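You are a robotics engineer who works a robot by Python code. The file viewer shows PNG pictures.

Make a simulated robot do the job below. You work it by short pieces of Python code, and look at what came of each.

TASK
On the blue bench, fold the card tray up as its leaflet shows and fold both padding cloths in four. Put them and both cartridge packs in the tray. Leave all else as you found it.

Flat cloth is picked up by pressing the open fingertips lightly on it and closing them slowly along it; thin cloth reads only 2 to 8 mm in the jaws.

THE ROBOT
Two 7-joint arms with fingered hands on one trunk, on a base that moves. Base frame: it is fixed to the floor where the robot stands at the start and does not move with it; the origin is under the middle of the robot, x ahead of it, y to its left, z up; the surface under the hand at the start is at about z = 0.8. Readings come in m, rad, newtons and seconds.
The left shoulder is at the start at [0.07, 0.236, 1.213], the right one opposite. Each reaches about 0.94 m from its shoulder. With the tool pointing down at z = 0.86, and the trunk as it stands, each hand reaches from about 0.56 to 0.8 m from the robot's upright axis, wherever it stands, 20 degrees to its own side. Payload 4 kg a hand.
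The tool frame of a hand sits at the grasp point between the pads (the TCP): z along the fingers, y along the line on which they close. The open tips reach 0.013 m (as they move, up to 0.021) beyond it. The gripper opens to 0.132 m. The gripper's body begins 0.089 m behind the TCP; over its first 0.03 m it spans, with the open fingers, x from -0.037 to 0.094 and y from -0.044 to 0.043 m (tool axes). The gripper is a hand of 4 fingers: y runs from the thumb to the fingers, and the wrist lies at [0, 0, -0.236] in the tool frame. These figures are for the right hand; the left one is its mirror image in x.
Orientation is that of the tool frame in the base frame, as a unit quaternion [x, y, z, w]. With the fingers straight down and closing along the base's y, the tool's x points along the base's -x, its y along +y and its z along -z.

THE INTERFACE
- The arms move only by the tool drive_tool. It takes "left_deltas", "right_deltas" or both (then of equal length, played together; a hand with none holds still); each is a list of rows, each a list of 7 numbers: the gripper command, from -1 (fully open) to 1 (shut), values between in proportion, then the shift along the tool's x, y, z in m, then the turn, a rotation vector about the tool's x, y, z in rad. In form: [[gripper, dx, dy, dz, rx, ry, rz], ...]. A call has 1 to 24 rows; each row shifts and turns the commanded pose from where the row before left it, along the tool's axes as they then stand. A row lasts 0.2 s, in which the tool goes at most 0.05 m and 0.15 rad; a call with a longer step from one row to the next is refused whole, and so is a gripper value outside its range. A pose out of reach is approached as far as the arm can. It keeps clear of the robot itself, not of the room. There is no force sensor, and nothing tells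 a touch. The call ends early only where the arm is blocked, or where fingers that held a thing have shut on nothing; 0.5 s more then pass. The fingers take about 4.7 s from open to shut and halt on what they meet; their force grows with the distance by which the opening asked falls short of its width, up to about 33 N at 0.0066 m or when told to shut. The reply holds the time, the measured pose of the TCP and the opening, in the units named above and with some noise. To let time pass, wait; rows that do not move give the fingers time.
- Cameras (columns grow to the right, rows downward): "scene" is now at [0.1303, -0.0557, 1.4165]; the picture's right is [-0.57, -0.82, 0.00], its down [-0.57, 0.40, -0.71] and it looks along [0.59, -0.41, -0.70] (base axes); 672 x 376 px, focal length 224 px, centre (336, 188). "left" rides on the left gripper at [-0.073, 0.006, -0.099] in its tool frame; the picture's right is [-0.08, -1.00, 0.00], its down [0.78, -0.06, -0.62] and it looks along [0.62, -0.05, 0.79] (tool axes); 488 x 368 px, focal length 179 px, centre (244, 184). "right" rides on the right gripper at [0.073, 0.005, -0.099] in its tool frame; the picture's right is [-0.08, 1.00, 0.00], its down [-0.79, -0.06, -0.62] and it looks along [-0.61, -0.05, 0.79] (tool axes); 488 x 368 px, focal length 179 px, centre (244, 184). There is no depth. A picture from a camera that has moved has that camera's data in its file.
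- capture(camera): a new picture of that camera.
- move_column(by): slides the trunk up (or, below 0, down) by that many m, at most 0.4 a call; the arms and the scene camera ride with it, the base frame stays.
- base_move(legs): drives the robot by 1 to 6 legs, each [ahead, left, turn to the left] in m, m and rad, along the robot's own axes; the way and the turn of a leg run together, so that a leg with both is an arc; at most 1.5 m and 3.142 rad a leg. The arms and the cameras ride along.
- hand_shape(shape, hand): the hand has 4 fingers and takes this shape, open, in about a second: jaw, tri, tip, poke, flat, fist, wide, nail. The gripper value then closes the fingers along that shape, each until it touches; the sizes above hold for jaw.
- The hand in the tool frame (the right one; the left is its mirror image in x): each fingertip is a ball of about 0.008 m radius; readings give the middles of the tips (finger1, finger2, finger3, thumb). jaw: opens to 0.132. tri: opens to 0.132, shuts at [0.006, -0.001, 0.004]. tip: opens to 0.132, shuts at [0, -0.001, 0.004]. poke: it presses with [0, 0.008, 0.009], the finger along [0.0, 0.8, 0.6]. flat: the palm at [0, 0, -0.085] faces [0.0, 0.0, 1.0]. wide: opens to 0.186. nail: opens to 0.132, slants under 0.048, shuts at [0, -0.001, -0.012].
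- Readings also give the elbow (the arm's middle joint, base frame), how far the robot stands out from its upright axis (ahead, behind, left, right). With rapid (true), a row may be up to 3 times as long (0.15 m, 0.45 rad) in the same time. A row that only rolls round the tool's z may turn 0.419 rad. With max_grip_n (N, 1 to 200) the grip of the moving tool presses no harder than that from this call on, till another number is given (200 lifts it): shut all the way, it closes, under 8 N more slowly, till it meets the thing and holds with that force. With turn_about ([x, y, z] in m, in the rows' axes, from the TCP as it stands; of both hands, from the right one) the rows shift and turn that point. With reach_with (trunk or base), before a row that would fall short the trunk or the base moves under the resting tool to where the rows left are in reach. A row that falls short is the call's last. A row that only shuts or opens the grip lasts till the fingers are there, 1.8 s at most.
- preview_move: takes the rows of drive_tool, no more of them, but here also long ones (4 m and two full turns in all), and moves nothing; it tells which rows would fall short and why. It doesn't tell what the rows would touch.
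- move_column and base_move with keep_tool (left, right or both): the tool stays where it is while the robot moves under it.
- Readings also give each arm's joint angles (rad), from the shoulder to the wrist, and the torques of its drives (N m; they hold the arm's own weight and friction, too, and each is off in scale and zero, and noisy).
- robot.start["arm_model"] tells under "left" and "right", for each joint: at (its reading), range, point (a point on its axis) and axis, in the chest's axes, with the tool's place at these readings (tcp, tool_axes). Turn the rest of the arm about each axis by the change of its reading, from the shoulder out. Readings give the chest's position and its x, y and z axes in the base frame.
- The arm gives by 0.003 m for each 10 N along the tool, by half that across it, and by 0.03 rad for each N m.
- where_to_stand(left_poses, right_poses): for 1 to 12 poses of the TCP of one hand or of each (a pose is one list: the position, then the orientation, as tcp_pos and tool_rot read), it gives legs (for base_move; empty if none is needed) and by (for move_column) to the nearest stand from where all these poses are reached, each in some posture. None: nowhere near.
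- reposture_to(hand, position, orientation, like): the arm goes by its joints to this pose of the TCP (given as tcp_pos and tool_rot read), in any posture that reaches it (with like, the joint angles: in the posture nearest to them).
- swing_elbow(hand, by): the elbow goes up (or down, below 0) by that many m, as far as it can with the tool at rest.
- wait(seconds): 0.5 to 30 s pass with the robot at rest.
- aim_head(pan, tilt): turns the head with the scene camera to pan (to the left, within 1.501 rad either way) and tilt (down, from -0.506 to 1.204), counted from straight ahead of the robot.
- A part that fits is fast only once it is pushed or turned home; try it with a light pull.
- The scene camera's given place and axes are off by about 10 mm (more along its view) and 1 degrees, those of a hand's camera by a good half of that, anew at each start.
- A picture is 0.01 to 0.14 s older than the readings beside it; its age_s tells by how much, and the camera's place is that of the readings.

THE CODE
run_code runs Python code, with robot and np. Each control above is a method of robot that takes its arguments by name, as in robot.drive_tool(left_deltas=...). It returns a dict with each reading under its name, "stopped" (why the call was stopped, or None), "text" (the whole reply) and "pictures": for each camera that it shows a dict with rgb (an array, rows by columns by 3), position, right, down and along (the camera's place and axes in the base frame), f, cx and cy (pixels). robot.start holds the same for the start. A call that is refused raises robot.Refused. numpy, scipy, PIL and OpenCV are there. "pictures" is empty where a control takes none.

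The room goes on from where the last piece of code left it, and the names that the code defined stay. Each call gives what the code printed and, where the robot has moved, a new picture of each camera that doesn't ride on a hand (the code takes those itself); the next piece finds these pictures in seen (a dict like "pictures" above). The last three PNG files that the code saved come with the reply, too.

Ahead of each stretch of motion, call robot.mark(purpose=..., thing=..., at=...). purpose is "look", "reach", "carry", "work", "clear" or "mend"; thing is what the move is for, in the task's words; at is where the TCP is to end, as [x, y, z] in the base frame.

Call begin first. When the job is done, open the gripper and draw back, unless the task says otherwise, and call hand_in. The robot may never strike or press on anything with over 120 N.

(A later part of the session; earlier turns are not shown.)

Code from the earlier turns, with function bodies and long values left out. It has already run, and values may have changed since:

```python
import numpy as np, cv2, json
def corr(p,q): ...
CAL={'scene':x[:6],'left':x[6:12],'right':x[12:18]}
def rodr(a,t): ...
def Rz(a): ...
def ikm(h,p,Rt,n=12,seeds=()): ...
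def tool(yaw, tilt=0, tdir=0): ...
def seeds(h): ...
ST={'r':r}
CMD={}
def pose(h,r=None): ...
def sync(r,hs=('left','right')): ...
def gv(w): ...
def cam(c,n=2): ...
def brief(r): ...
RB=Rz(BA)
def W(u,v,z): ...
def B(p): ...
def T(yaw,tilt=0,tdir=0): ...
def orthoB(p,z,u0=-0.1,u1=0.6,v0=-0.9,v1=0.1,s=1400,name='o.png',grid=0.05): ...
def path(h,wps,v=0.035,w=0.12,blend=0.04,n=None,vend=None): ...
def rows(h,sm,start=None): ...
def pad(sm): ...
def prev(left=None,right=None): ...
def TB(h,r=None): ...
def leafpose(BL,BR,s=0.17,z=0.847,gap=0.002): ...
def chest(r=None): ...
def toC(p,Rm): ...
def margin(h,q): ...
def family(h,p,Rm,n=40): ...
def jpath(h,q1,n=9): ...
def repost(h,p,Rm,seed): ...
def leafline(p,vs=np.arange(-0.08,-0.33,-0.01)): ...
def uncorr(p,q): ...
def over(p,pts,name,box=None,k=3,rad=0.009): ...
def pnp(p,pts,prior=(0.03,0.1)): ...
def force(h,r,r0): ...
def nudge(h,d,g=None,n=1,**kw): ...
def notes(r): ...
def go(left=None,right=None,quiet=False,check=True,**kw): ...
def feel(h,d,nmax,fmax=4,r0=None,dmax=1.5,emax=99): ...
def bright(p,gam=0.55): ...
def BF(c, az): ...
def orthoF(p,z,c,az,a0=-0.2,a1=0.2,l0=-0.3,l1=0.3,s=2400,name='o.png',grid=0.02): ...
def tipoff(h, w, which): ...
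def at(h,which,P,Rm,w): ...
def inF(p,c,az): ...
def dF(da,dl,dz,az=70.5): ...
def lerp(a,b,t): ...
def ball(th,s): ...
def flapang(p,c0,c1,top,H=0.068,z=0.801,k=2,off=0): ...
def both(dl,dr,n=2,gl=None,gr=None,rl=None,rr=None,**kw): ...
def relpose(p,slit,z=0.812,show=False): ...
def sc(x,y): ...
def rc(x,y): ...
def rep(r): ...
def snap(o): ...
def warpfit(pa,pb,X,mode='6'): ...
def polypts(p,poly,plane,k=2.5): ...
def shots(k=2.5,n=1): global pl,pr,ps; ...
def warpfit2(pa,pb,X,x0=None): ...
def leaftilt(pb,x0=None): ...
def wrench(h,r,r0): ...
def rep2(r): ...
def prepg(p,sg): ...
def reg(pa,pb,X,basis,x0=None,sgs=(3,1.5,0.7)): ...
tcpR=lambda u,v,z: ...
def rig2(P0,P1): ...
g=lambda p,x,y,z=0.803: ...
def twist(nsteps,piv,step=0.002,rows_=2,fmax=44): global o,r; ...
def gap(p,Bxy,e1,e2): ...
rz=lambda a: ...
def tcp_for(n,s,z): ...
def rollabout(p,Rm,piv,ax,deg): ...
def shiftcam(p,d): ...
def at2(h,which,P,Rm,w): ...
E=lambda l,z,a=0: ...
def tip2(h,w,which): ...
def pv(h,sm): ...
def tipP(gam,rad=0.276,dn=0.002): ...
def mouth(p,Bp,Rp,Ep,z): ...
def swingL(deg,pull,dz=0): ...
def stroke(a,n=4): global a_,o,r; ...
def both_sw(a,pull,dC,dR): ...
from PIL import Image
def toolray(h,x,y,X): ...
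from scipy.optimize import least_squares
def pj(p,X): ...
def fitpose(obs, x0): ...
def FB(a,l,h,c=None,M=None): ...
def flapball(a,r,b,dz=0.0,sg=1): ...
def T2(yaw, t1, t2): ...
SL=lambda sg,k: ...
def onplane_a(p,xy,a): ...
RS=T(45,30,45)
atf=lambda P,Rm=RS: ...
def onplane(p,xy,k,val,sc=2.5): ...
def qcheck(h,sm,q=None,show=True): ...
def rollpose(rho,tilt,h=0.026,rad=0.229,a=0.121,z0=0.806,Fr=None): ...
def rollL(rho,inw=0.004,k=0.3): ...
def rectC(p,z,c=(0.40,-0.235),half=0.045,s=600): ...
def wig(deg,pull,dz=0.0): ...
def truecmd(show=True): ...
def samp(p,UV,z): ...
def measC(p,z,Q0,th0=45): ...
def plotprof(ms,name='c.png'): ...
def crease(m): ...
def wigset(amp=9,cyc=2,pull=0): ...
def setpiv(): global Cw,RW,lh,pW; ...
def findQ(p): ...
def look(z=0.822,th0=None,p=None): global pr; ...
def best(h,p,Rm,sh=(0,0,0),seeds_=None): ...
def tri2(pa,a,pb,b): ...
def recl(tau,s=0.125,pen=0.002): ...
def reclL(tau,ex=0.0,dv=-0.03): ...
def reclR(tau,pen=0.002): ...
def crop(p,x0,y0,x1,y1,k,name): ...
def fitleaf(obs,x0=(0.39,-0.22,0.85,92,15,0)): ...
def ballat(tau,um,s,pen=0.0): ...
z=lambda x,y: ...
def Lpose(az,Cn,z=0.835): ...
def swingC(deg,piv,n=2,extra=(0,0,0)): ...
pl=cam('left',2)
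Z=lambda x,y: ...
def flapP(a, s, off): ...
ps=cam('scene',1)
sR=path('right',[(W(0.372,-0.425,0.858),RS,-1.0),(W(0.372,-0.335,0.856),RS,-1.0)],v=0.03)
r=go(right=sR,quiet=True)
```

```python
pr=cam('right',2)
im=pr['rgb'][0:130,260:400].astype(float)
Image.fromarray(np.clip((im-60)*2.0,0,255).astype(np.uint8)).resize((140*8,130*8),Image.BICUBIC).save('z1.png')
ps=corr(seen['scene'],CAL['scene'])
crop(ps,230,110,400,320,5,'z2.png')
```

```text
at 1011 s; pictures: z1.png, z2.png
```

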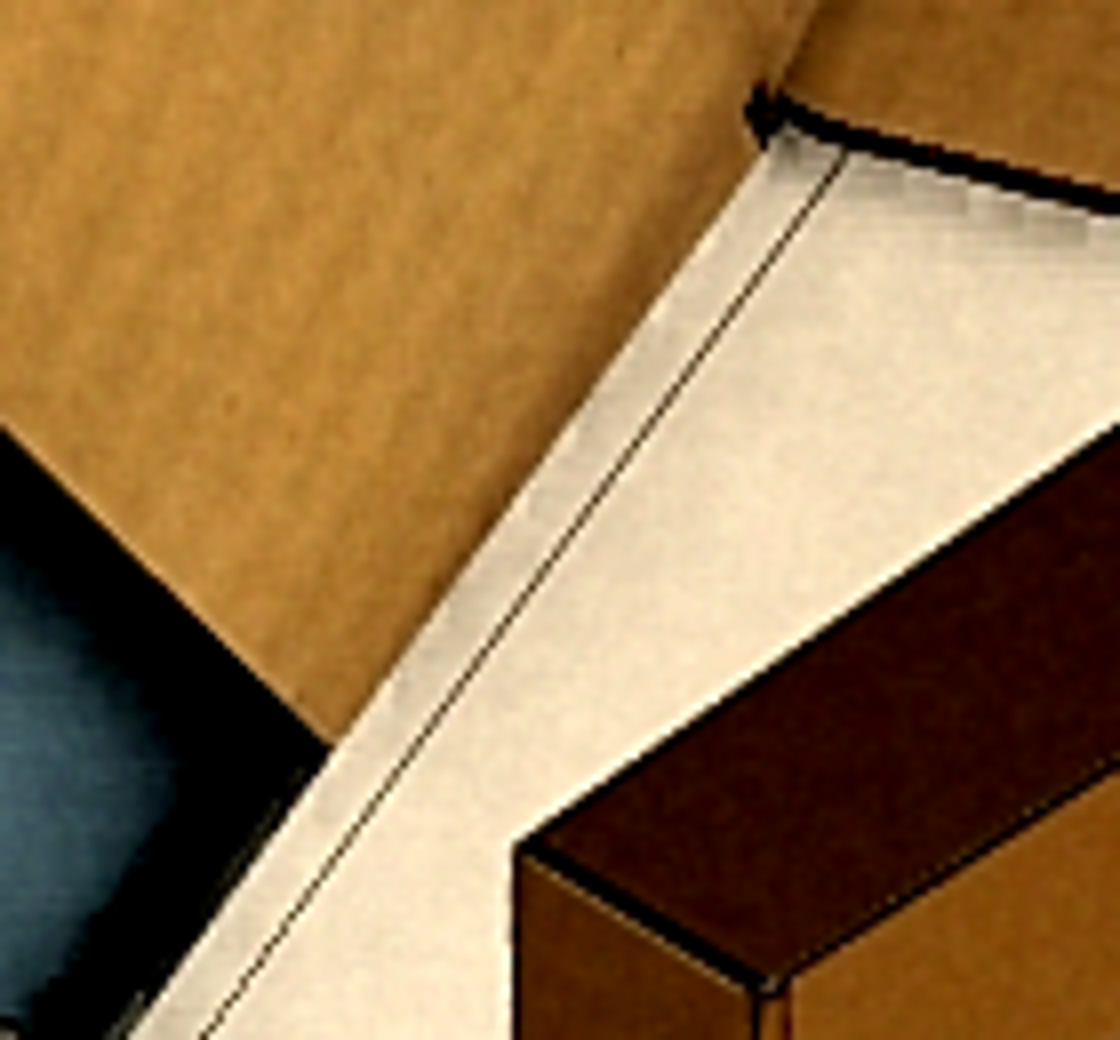

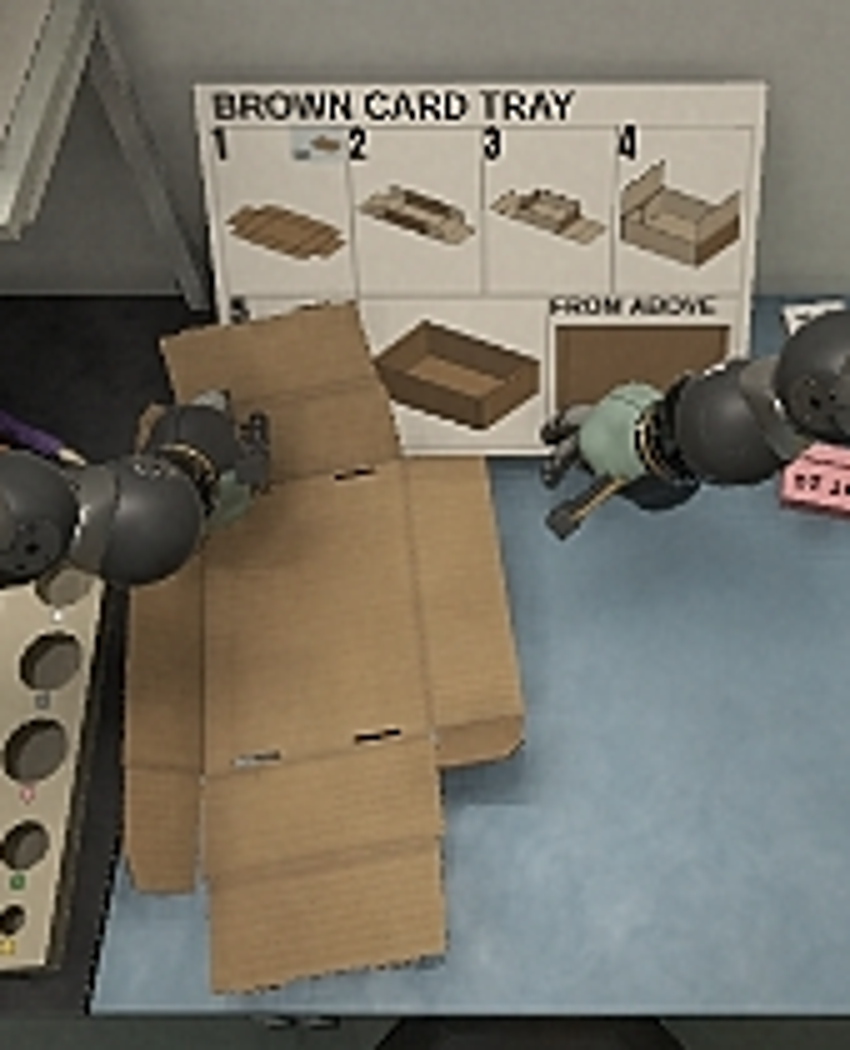

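```python
r00=ST['r']
r=nudge('right',(0.018,0,-0.009),n=2);rep(r)
r=nudge('right',(0.004,0,-0.004),n=1);F=rep(r)
for i,d in enumerate([0.003]*6):
    if np.linalg.norm(F['left'])>37:break
    r=nudge('left',(d,0,0.0),n=1);F=rep(r)
pr=cam('right',1)
def zr(x0=260,y0=0,w=140,h=130,k=8):
    im=pr['rgb'][y0:y0+h,x0:x0+w].astype(float)
    Image.fromarray(np.clip((im-40)*1.7,0,255).astype(np.uint8)).resize((w*k,h*k),Image.BICUBIC).save('z1.png')
zr(270,0,150,130,7)
```

```text
l at [ 0.406  -0.046   0.8623] err [-13.9  -2.    1.8] F [-25.6  -0.3   9.6] tip 6.8 | r at [ 0.3852 -0.331   0.8514] err [-4.8  4.   4.4] F [-7.   2.6  6.3] tip 5.0 |  None
l at [ 0.4062 -0.0464  0.8634] err [-13.6  -2.4   2.9] F [-24.8  -0.7  10.2] tip 8.3 | r at [ 0.3862 -0.33    0.85  ] err [-7.8  5.   7. ] F [-14.8   1.9  14.6] tip 7.4 |  None
l at [ 0.407  -0.0467  0.8636] err [-15.9  -2.7   3.1] F [-29.2   0.1  14. ] tip 16.9 | r at [ 0.385  -0.3311  0.8499] err [-9.   3.9  6.9] F [-16.1   0.   14.4] tip 6.2 |  None
l at [ 0.4074 -0.0465  0.8647] err [-18.4  -2.5   4.2] F [-33.4   0.8  15.5] tip 8.9 | r at [ 0.384  -0.3325  0.8495] err [-10.    2.5   6.5] F [-16.1  -0.9  12.1] tip 2.6 |  None
l at [ 0.4089 -0.0466  0.8653] err [-20.   -2.6   4.8] F [-37.1   0.8  17.5] tip 14.2 | r at [ 0.3833 -0.3333  0.8497] err [-10.7   1.7   6.7] F [-18.5  -2.8  15.3] tip 2.6 |  None
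at 1017 s; pictures: scene, z1.png
```

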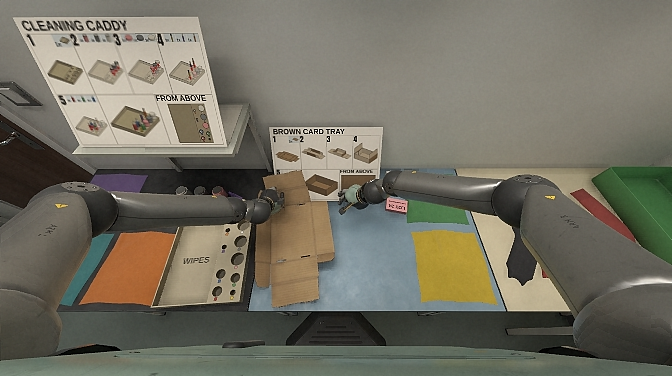

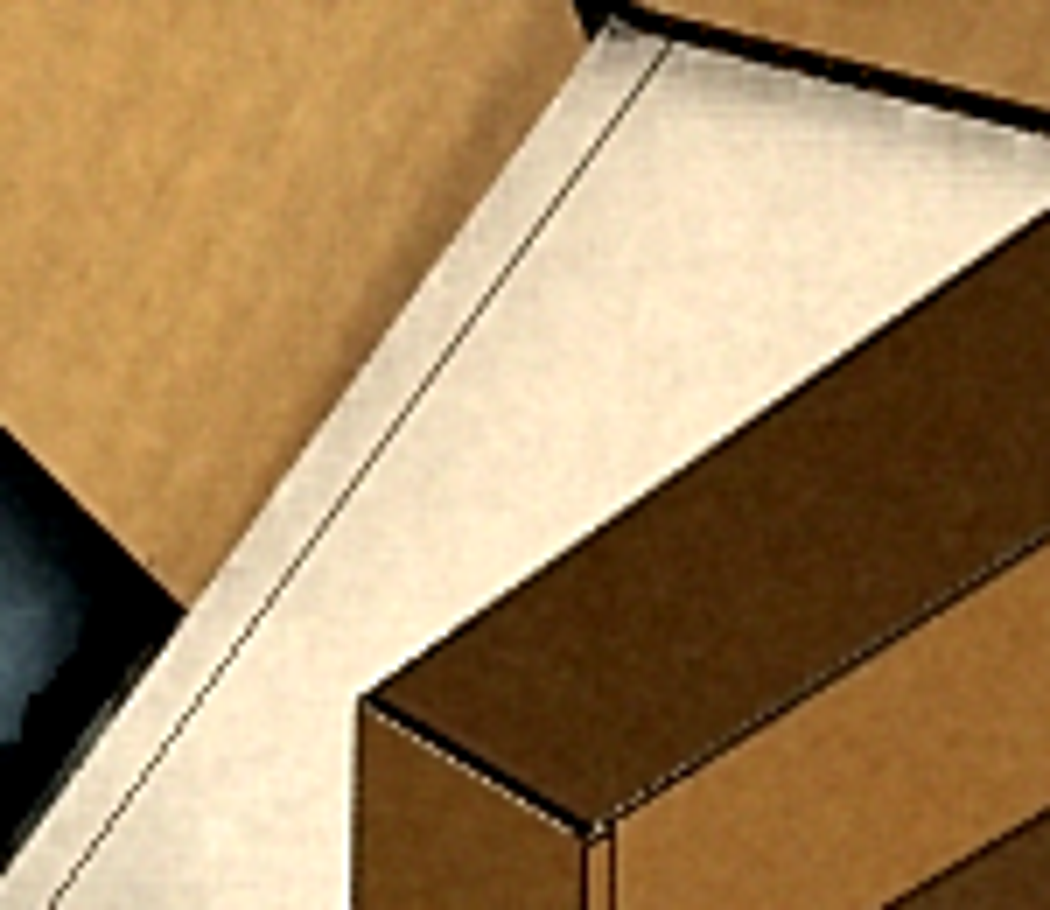

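```python
r=robot.wait(seconds=4);ST['r']=r;rep(r)
pr=cam('right',1);pA=pr;zr(270,0,150,130,7);import shutil;shutil.copy('z1.png','z0.png')
truecmd()
r=nudge('left',(-0.014,0,0),n=2);rep(r)
r=nudge('left',(-0.008,0,0),n=2);rep(r)
pr=cam('right',1);zr(270,0,150,130,7)
```

```text
l at [ 0.4222 -0.0471  0.8649] err [-6.6 -3.1  4.4] F [-16.1  -1.8   8.8] tip 3.2 | r at [ 0.3845 -0.332   0.8471] err [-9.5  3.   4.1] F [-18.5  -0.6  12.1] tip 2.2 |  None
left true cmd [ 0.4301 -0.0453  0.8657] my cmd [ 0.4288 -0.044   0.8605] meas [ 0.4222 -0.0471  0.8649]
right true cmd [ 0.3943 -0.3345  0.8435] my cmd [ 0.394 -0.335  0.843] meas [ 0.3845 -0.332   0.8471]
l at [ 0.4172 -0.0448  0.8621] err [ 2.3 -0.8  1.6] F [-3.3  0.1  2.9] tip 2.4 | r at [ 0.3858 -0.3307  0.8475] err [-8.2  4.3  4.5] F [-21.1  -0.7  16.8] tip 1.2 |  None
l at [ 0.4094 -0.0458  0.8611] err [ 2.5 -1.8  0.6] F [-1.4 -0.9  0.4] tip 2.4 | r at [ 0.3857 -0.3308  0.847 ] err [-8.3  4.2  4. ] F [-20.6   0.1  15.1] tip 1.5 |  None
at 1024 s; pictures: scene, z0.png, z1.png
```

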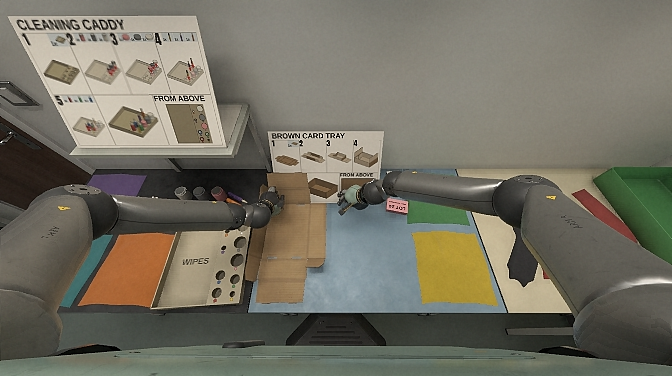

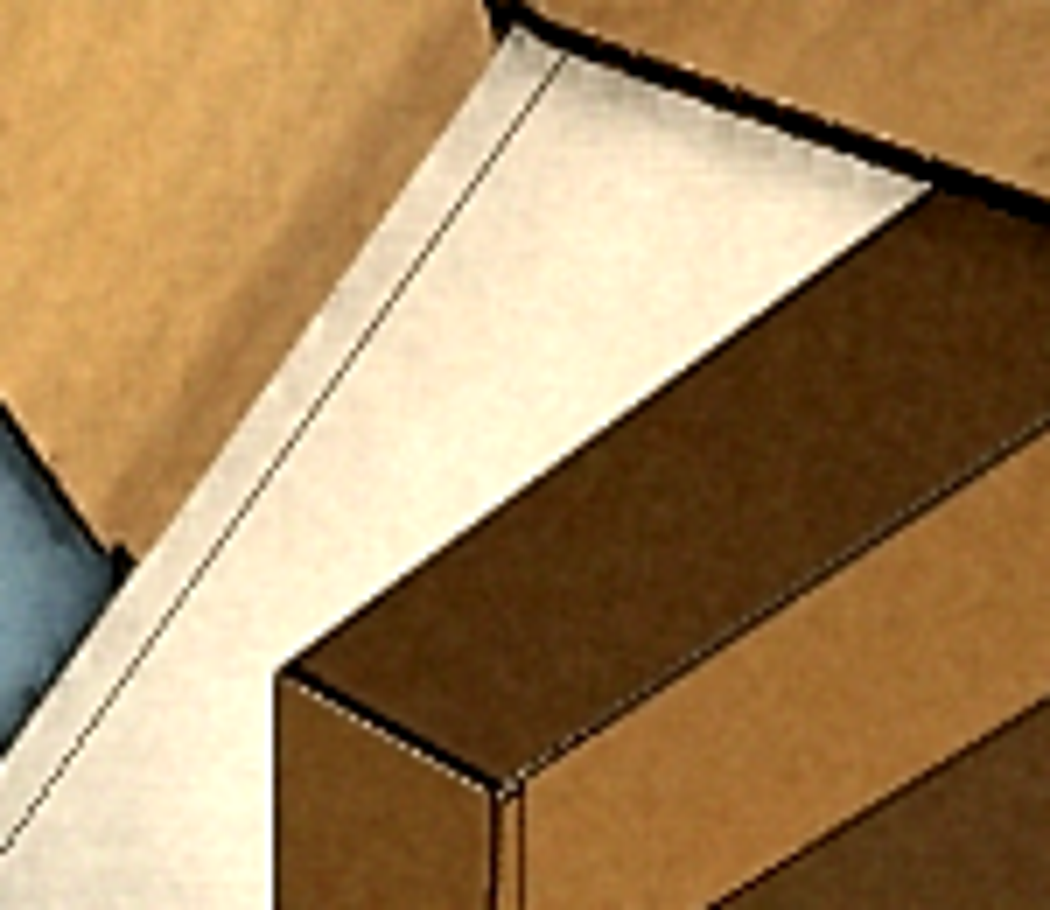

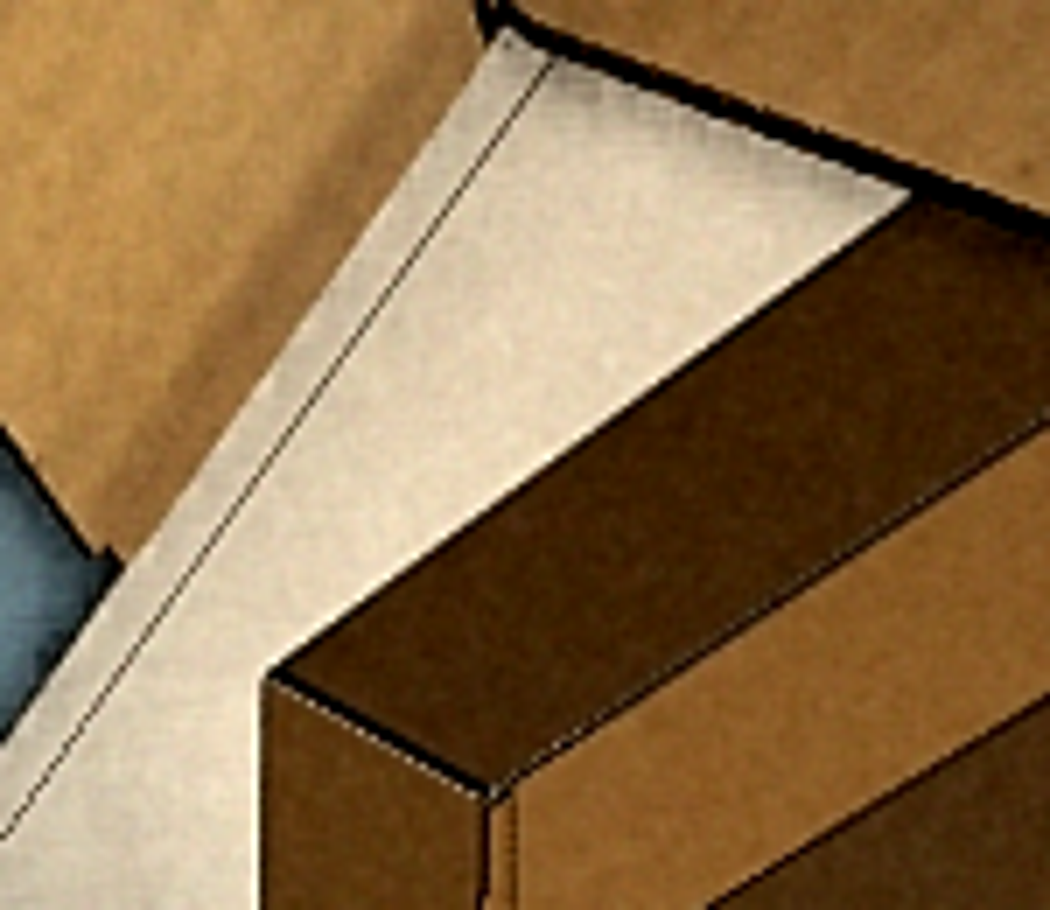

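```python
sync(ST['r'],['left'])
t0=ST['r']['time'] if 'time' in ST['r'] else None
ps=cam('scene',2);crop(ps,220,160,390,320,7,'z2.png')
shots()
```

```text
at 1026 s; pictures: z2.png, r.png, l.png
```

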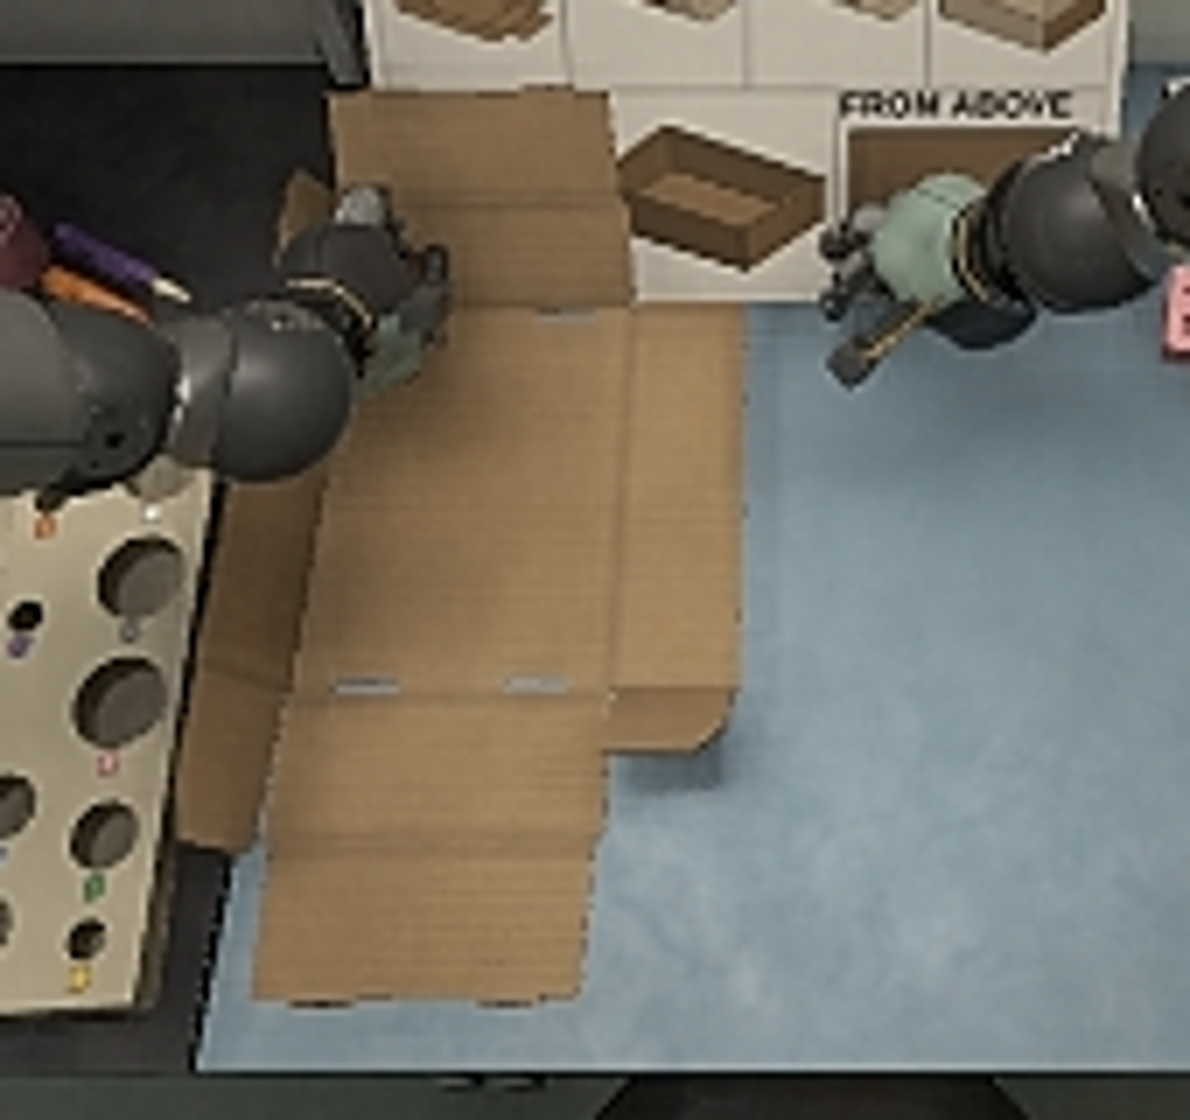

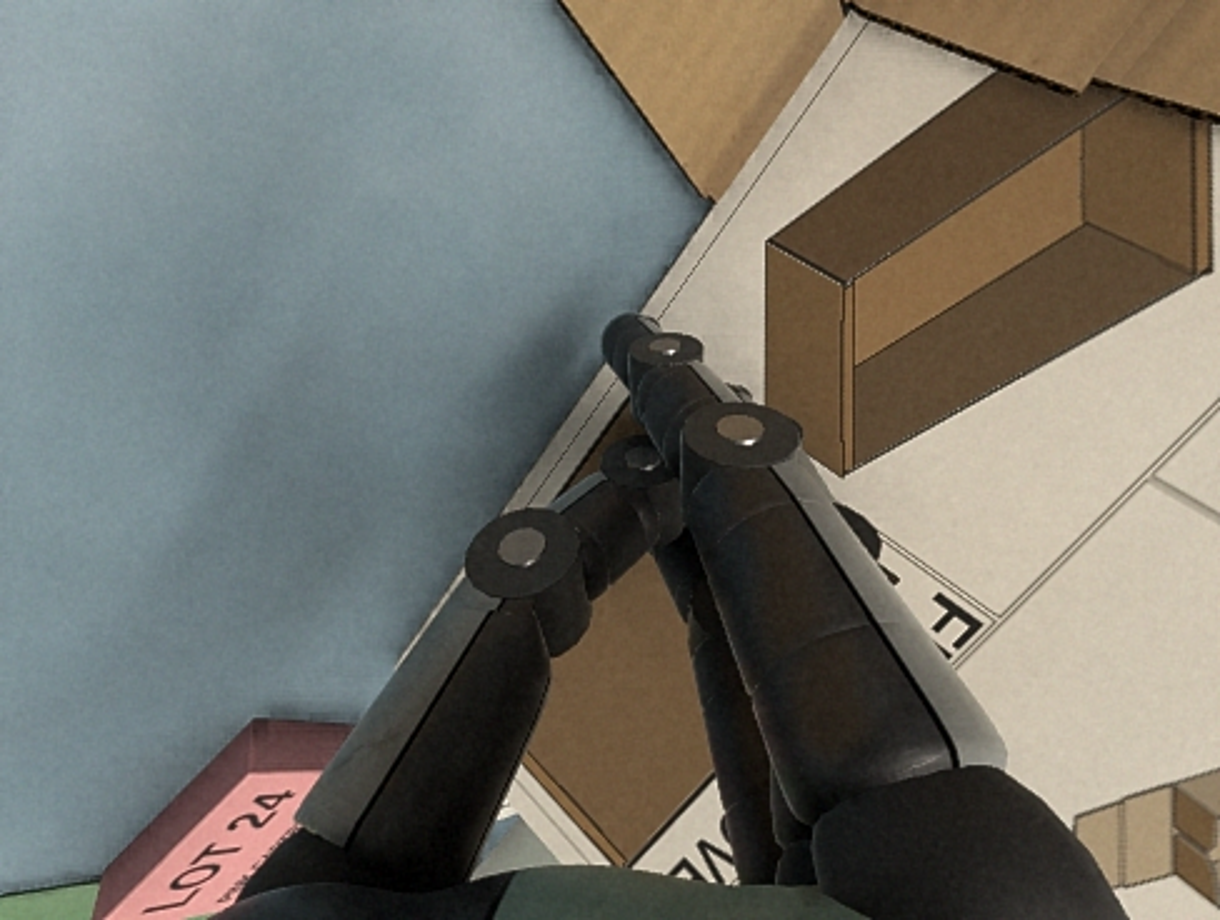

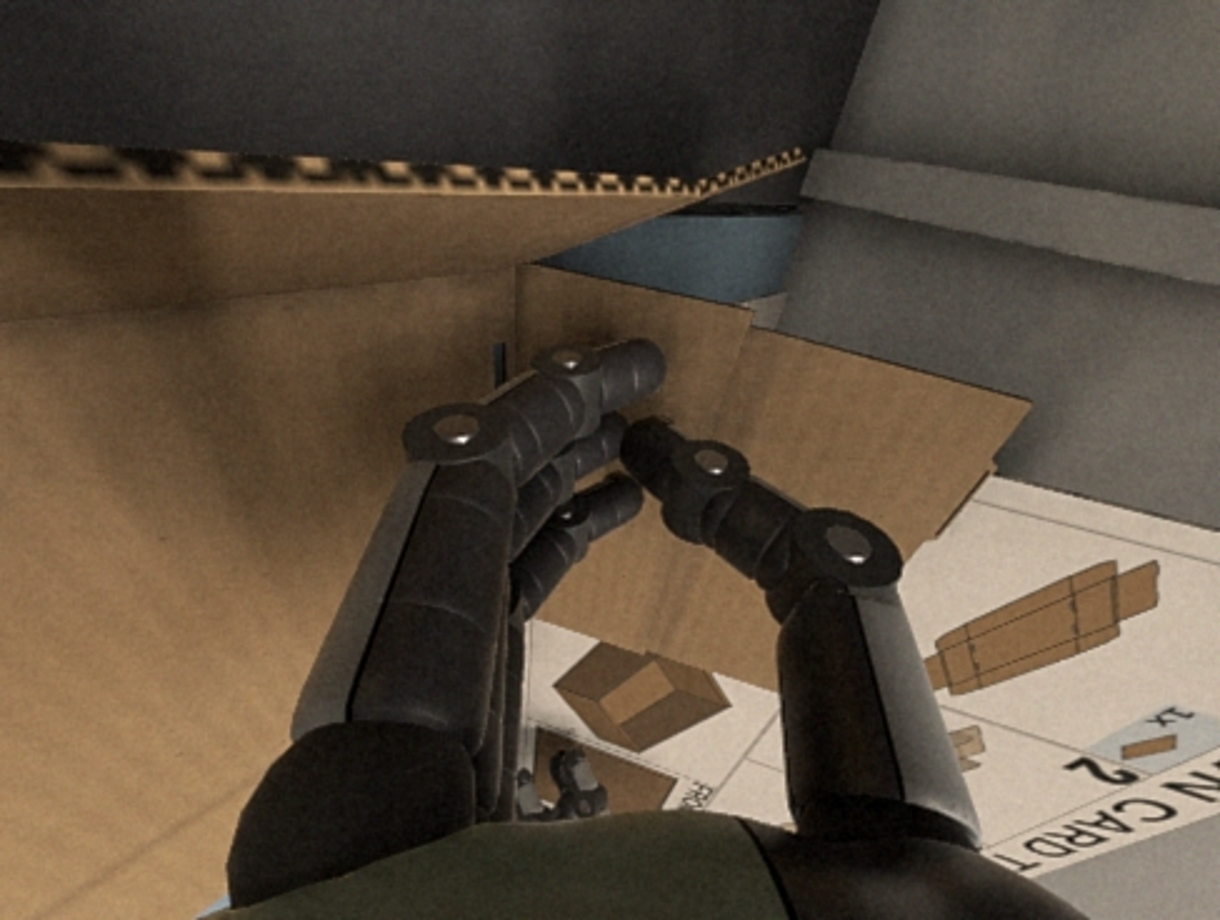

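```python
Z=lambda x,y:(220*7+x,160*7+y)
x,Mb=fitpose([(ps,7,Z(595,316),SL(1,0)),(ps,7,Z(538,316),SL(1,1)),(ps,7,Z(568,685),SL(-1,0)),(ps,7,Z(504,685),SL(-1,1)),(ps,7,Z(397,687),SL(-1,2)),(ps,7,Z(334,688),SL(-1,3)),
  (pl,2.5,(500,343),SL(1,3)),(pr,2.5,(845,5),(0.0875,0.116,0))],(0.29,-0.10,0.81,0,0,0));c3=x[:3]
for nm,q in dict(creaseIn=(610,688),creaseOut=(740,688),flapN=(252,998),flapF=(580,998),C=(745,308)).items(): print(nm,np.round(onplane(ps,Z(*q),2,0.0,7),4))
for ang in (30,40,50,60,70):
    t=np.radians(ang);print(ang,np.round(pj(ps,W(*(c3+Mb@np.array([0.09,-0.109-0.075*np.cos(t),0.075*np.sin(t)]))))*7-[220*7,160*7]))
```

```text
[ 0.2935 -0.0906  0.7918 -0.2499  3.8471  6.7273] rms 0.52
creaseIn [ 0.0858 -0.1092  0.    ]
creaseOut [ 0.1564 -0.1081  0.    ]
flapN [-0.0815 -0.26    0.    ]
flapF [ 0.08   -0.2594 -0.    ]
C [0.1539 0.1158 0.    ]
30 [607. 809.]
40 [606. 791.]
50 [607. 769.]
60 [607. 745.]
70 [608. 718.]
at 1026 s; pictures: none, as the robot has not moved
```

```python
def fitflat(obs,x0,z):
    def res(x):
        F=BF(x[:2],x[2]);return np.concatenate([pj(p,F(m[0],m[1],z+m[2]))-np.array(xy)/k for p,k,xy,m in obs])
    s=least_squares(res,np.array(x0,float),x_scale=[.01,.01,1]);print('flat',np.round(s.x,4),'rms',np.sqrt(np.mean(s.fun**2)).round(2));return s.x
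xf=fitflat([(ps,7,Z(595,316),SL(1,0)),(ps,7,Z(538,316),SL(1,1)),(ps,7,Z(568,685),SL(-1,0)),(ps,7,Z(504,685),SL(-1,1)),(ps,7,Z(397,687),SL(-1,2)),(ps,7,Z(334,688),SL(-1,3))],(0.29,-0.1,0),0.808)
F_=BF(xf[:2],xf[2])
RE=T(-180+xf[2],32,xf[2])
earP=lambda s:F_(0.122,-0.109-s*0.53,0.808+s*0.85)
pL,RL=CMD['left']
sL=path('left',[(pL+RB@np.array([-0.05,-0.02,0.035]),RL,0.8),(earP(0.125)+[0,0,0.01],RE,gv(0.045)),(earP(0.088),RE,gv(0.045))],v=0.04,blend=0.05)
sR=path('right',[(CMD['right'][0]+RB@np.array([-0.006,0.002,0.004]),RS,-1.0)],n=3)
print(len(sL),np.round(B(sL[-1][0]),3));qcheck('left',sL)
robot.mark(purpose='reach',thing='card tray, by its ear',at=list(earP(0.036)))
r=go(left=sL,right=sR,quiet=True);rl0=r;rep(r)
shots()
```

```text
flat [ 0.2859 -0.0961  0.4871] rms 0.32
13 [ 0.131 -0.219  0.883]
maxerr 0.0001 at 0, min margin 0.39, qend [ 0.81  0.51 -2.09  1.99  0.13 -1.43 -1.24]
l at [ 0.1317 -0.2199  0.8824] err [ 0.5 -0.5 -0.4] F [0. 0. 0.] tip 0.0 | r at [ 0.3847 -0.3309  0.8478] err [-3.3  2.1  0.8] F [-9.2  0.9  5.5] tip 1.1 |  None
at 1030 s; pictures: scene, r.png, l.png
```

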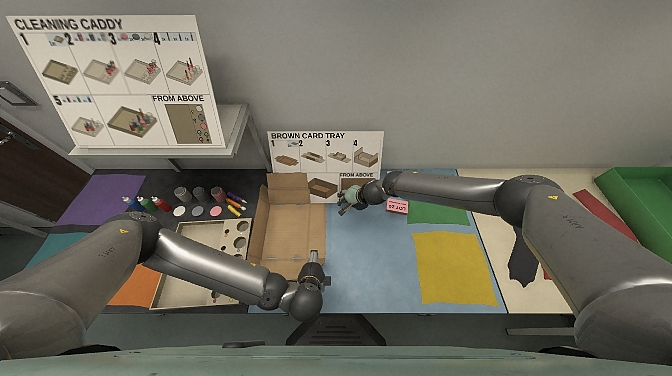

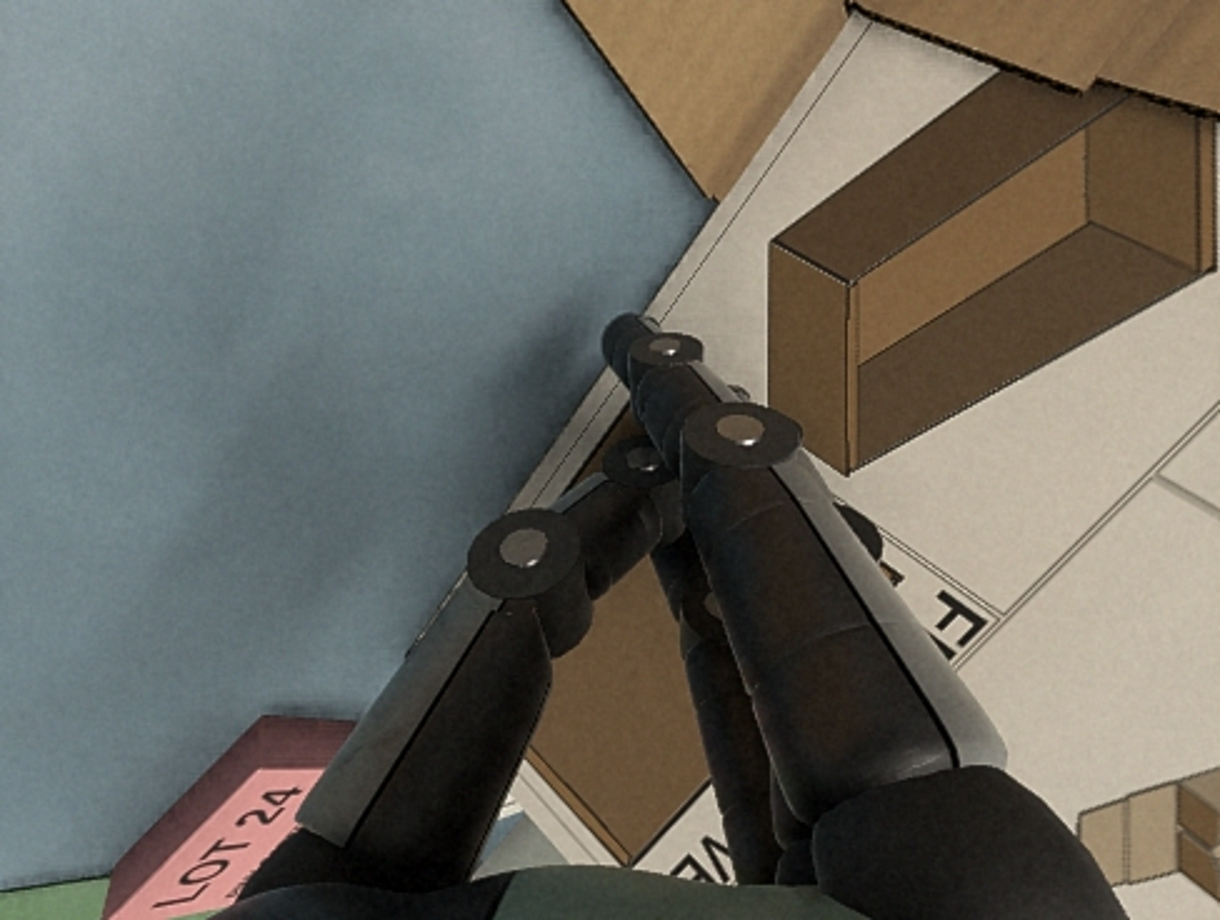

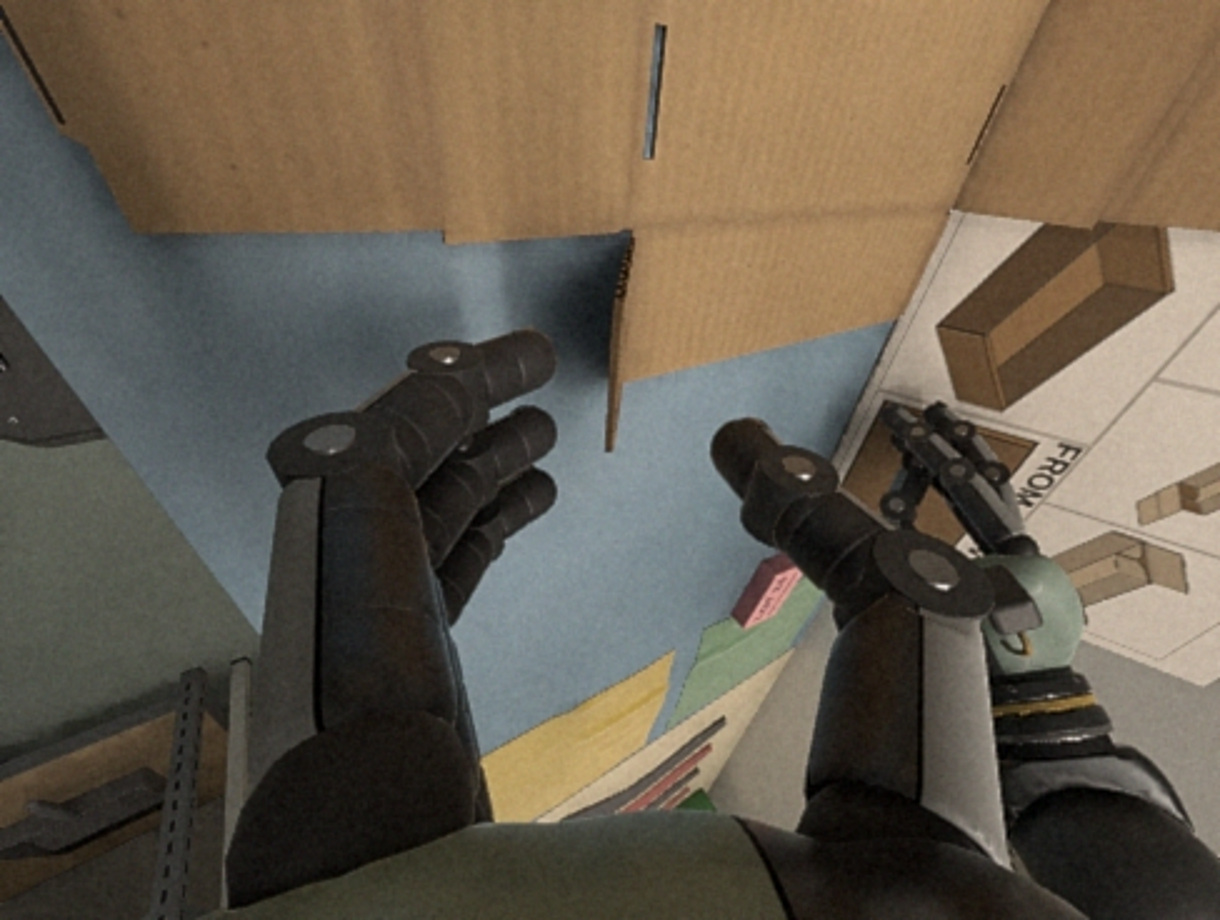

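```python
sL=path('left',[(earP(0.06),RE,gv(0.036)),(earP(0.038),RE,gv(0.02)),(earP(0.036),RE,1.0)],v=0.025,blend=0.01)
sR=path('right',[(CMD['right'][0]+RB@np.array([-0.0015,0.001,0.001]),RS,-1.0)],n=3)
r=go(left=sL,right=sR,quiet=True);rl0=r;rep(r);print(r['left_opening'] if 'left_opening' in r else [k for k in r if 'left' in k])
robot.mark(purpose='mend',thing='card tray, drawn out from under the leaflet',at=list(earP(0.036)+RB@np.array([-0.075,0,0])))
for d in (0.006,0.008):
    r=nudge('left',(-d,0,0),n=1);F=rep(r)
    if np.linalg.norm(F['left'])>14:break
shots()
```

```text
l at [ 0.1587 -0.2194  0.8382] err [-0.1 -0.1 -0.4] F [0. 0. 0.] tip 0.0 | r at [ 0.3859 -0.3302  0.8483] err [-0.6  1.8  0.3] F [-5.9  0.9  3.9] tip 1.1 |  None
['left_tcp_pos', 'left_tool_rot', 'left_gripper_width', 'left_shape', 'left_fingertips', 'left_joint angles', 'left_joint torques', 'left_elbow', "left joints allow a turn about the tool's z of", 'trunk travel left (down, up)']
l at [ 0.153  -0.2189  0.8387] err [0.2 0.3 0.1] F [ 2.7 -0.2 -1.3] tip 0.0 | r at [ 0.3859 -0.3301  0.8484] err [-0.6  1.9  0.4] F [-5.6  1.3  3.1] tip 1.1 |  None
l at [ 0.148  -0.2194  0.8394] err [ 3.1 -0.2  0.8] F [ 6.3 -0.  -1.1] tip 1.5 | r at [ 0.386  -0.3299  0.8484] err [-0.5  2.1  0.4] F [-6.9  1.3  4.7] tip 1.1 |  None
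at 1038 s; pictures: scene, r.png, l.png
```

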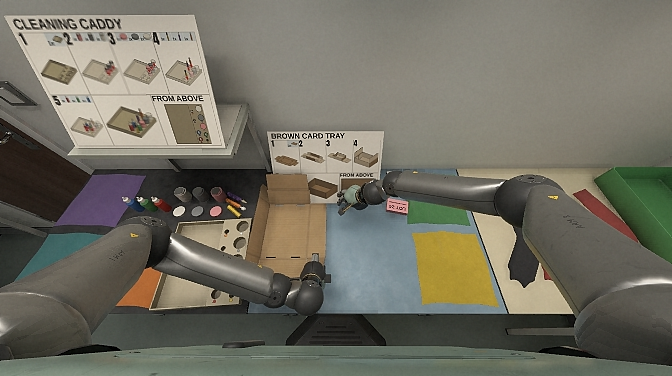

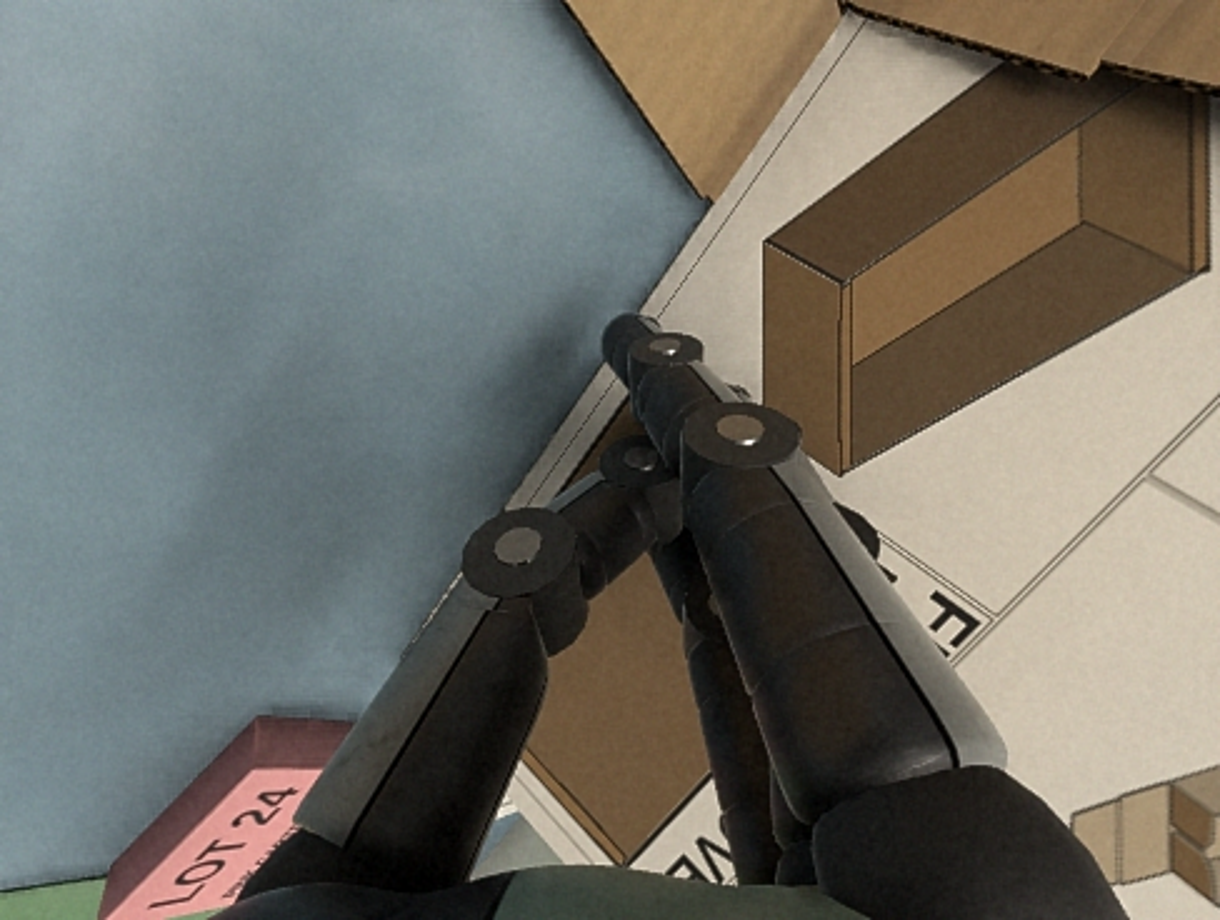

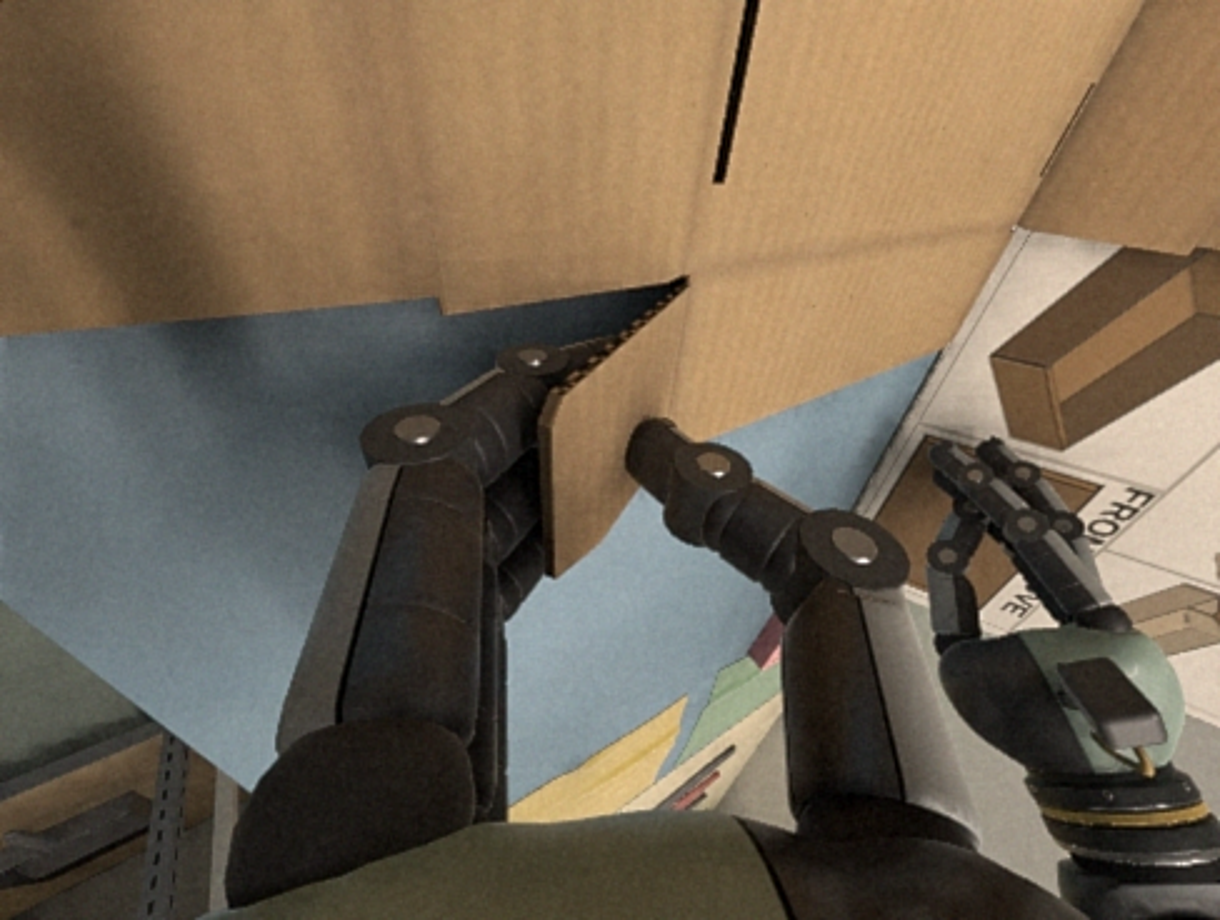

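```python
for d in (0.004,0.004,0.004,0.004,0.004):
    r=both((-d,0,0),(0.0005,0,0),n=1);F=rep(r)
    if np.linalg.norm(F['left'])>15:break
shots()
```

```text
l at [ 0.1441 -0.2197  0.8387] err [ 3.2 -0.5  0.1] F [ 8.2 -0.3 -2.5] tip 1.5 | r at [ 0.3851 -0.3294  0.8487] err [-1.9  2.6  0.7] F [-7.7  1.1  5.3] tip 1.2 |  None
l at [ 0.1414 -0.2195  0.8389] err [ 4.6 -0.3  0.3] F [10.1 -0.6 -2.7] tip 1.5 | r at [ 0.3841 -0.3298  0.8485] err [-3.4  2.2  0.5] F [-10.5   0.6   6.3] tip 1.3 |  None
l at [ 0.1388 -0.2194  0.8386] err [ 6.  -0.2  0. ] F [12.1 -0.8 -2.7] tip 1.5 | r at [ 0.3835 -0.3294  0.8488] err [-4.5  2.6  0.8] F [-12.7   0.4   8.6] tip 1.3 |  None
l at [ 0.1361 -0.2197  0.8394] err [ 7.2 -0.5  0.8] F [13.7 -1.4 -2.8] tip 1.5 | r at [ 0.3833 -0.3288  0.8494] err [-5.2  3.2  1.4] F [-13.4   2.    8.5] tip 2.6 |  None
l at [ 0.1314 -0.2202  0.8392] err [ 6.6 -1.   0.6] F [13.3 -1.4 -1.7] tip 1.5 | r at [ 0.3833 -0.329   0.8476] err [-5.7  3.  -0.4] F [-14.2   1.9   5.4] tip 3.4 |  None
at 1044 s; pictures: scene, r.png, l.png
```

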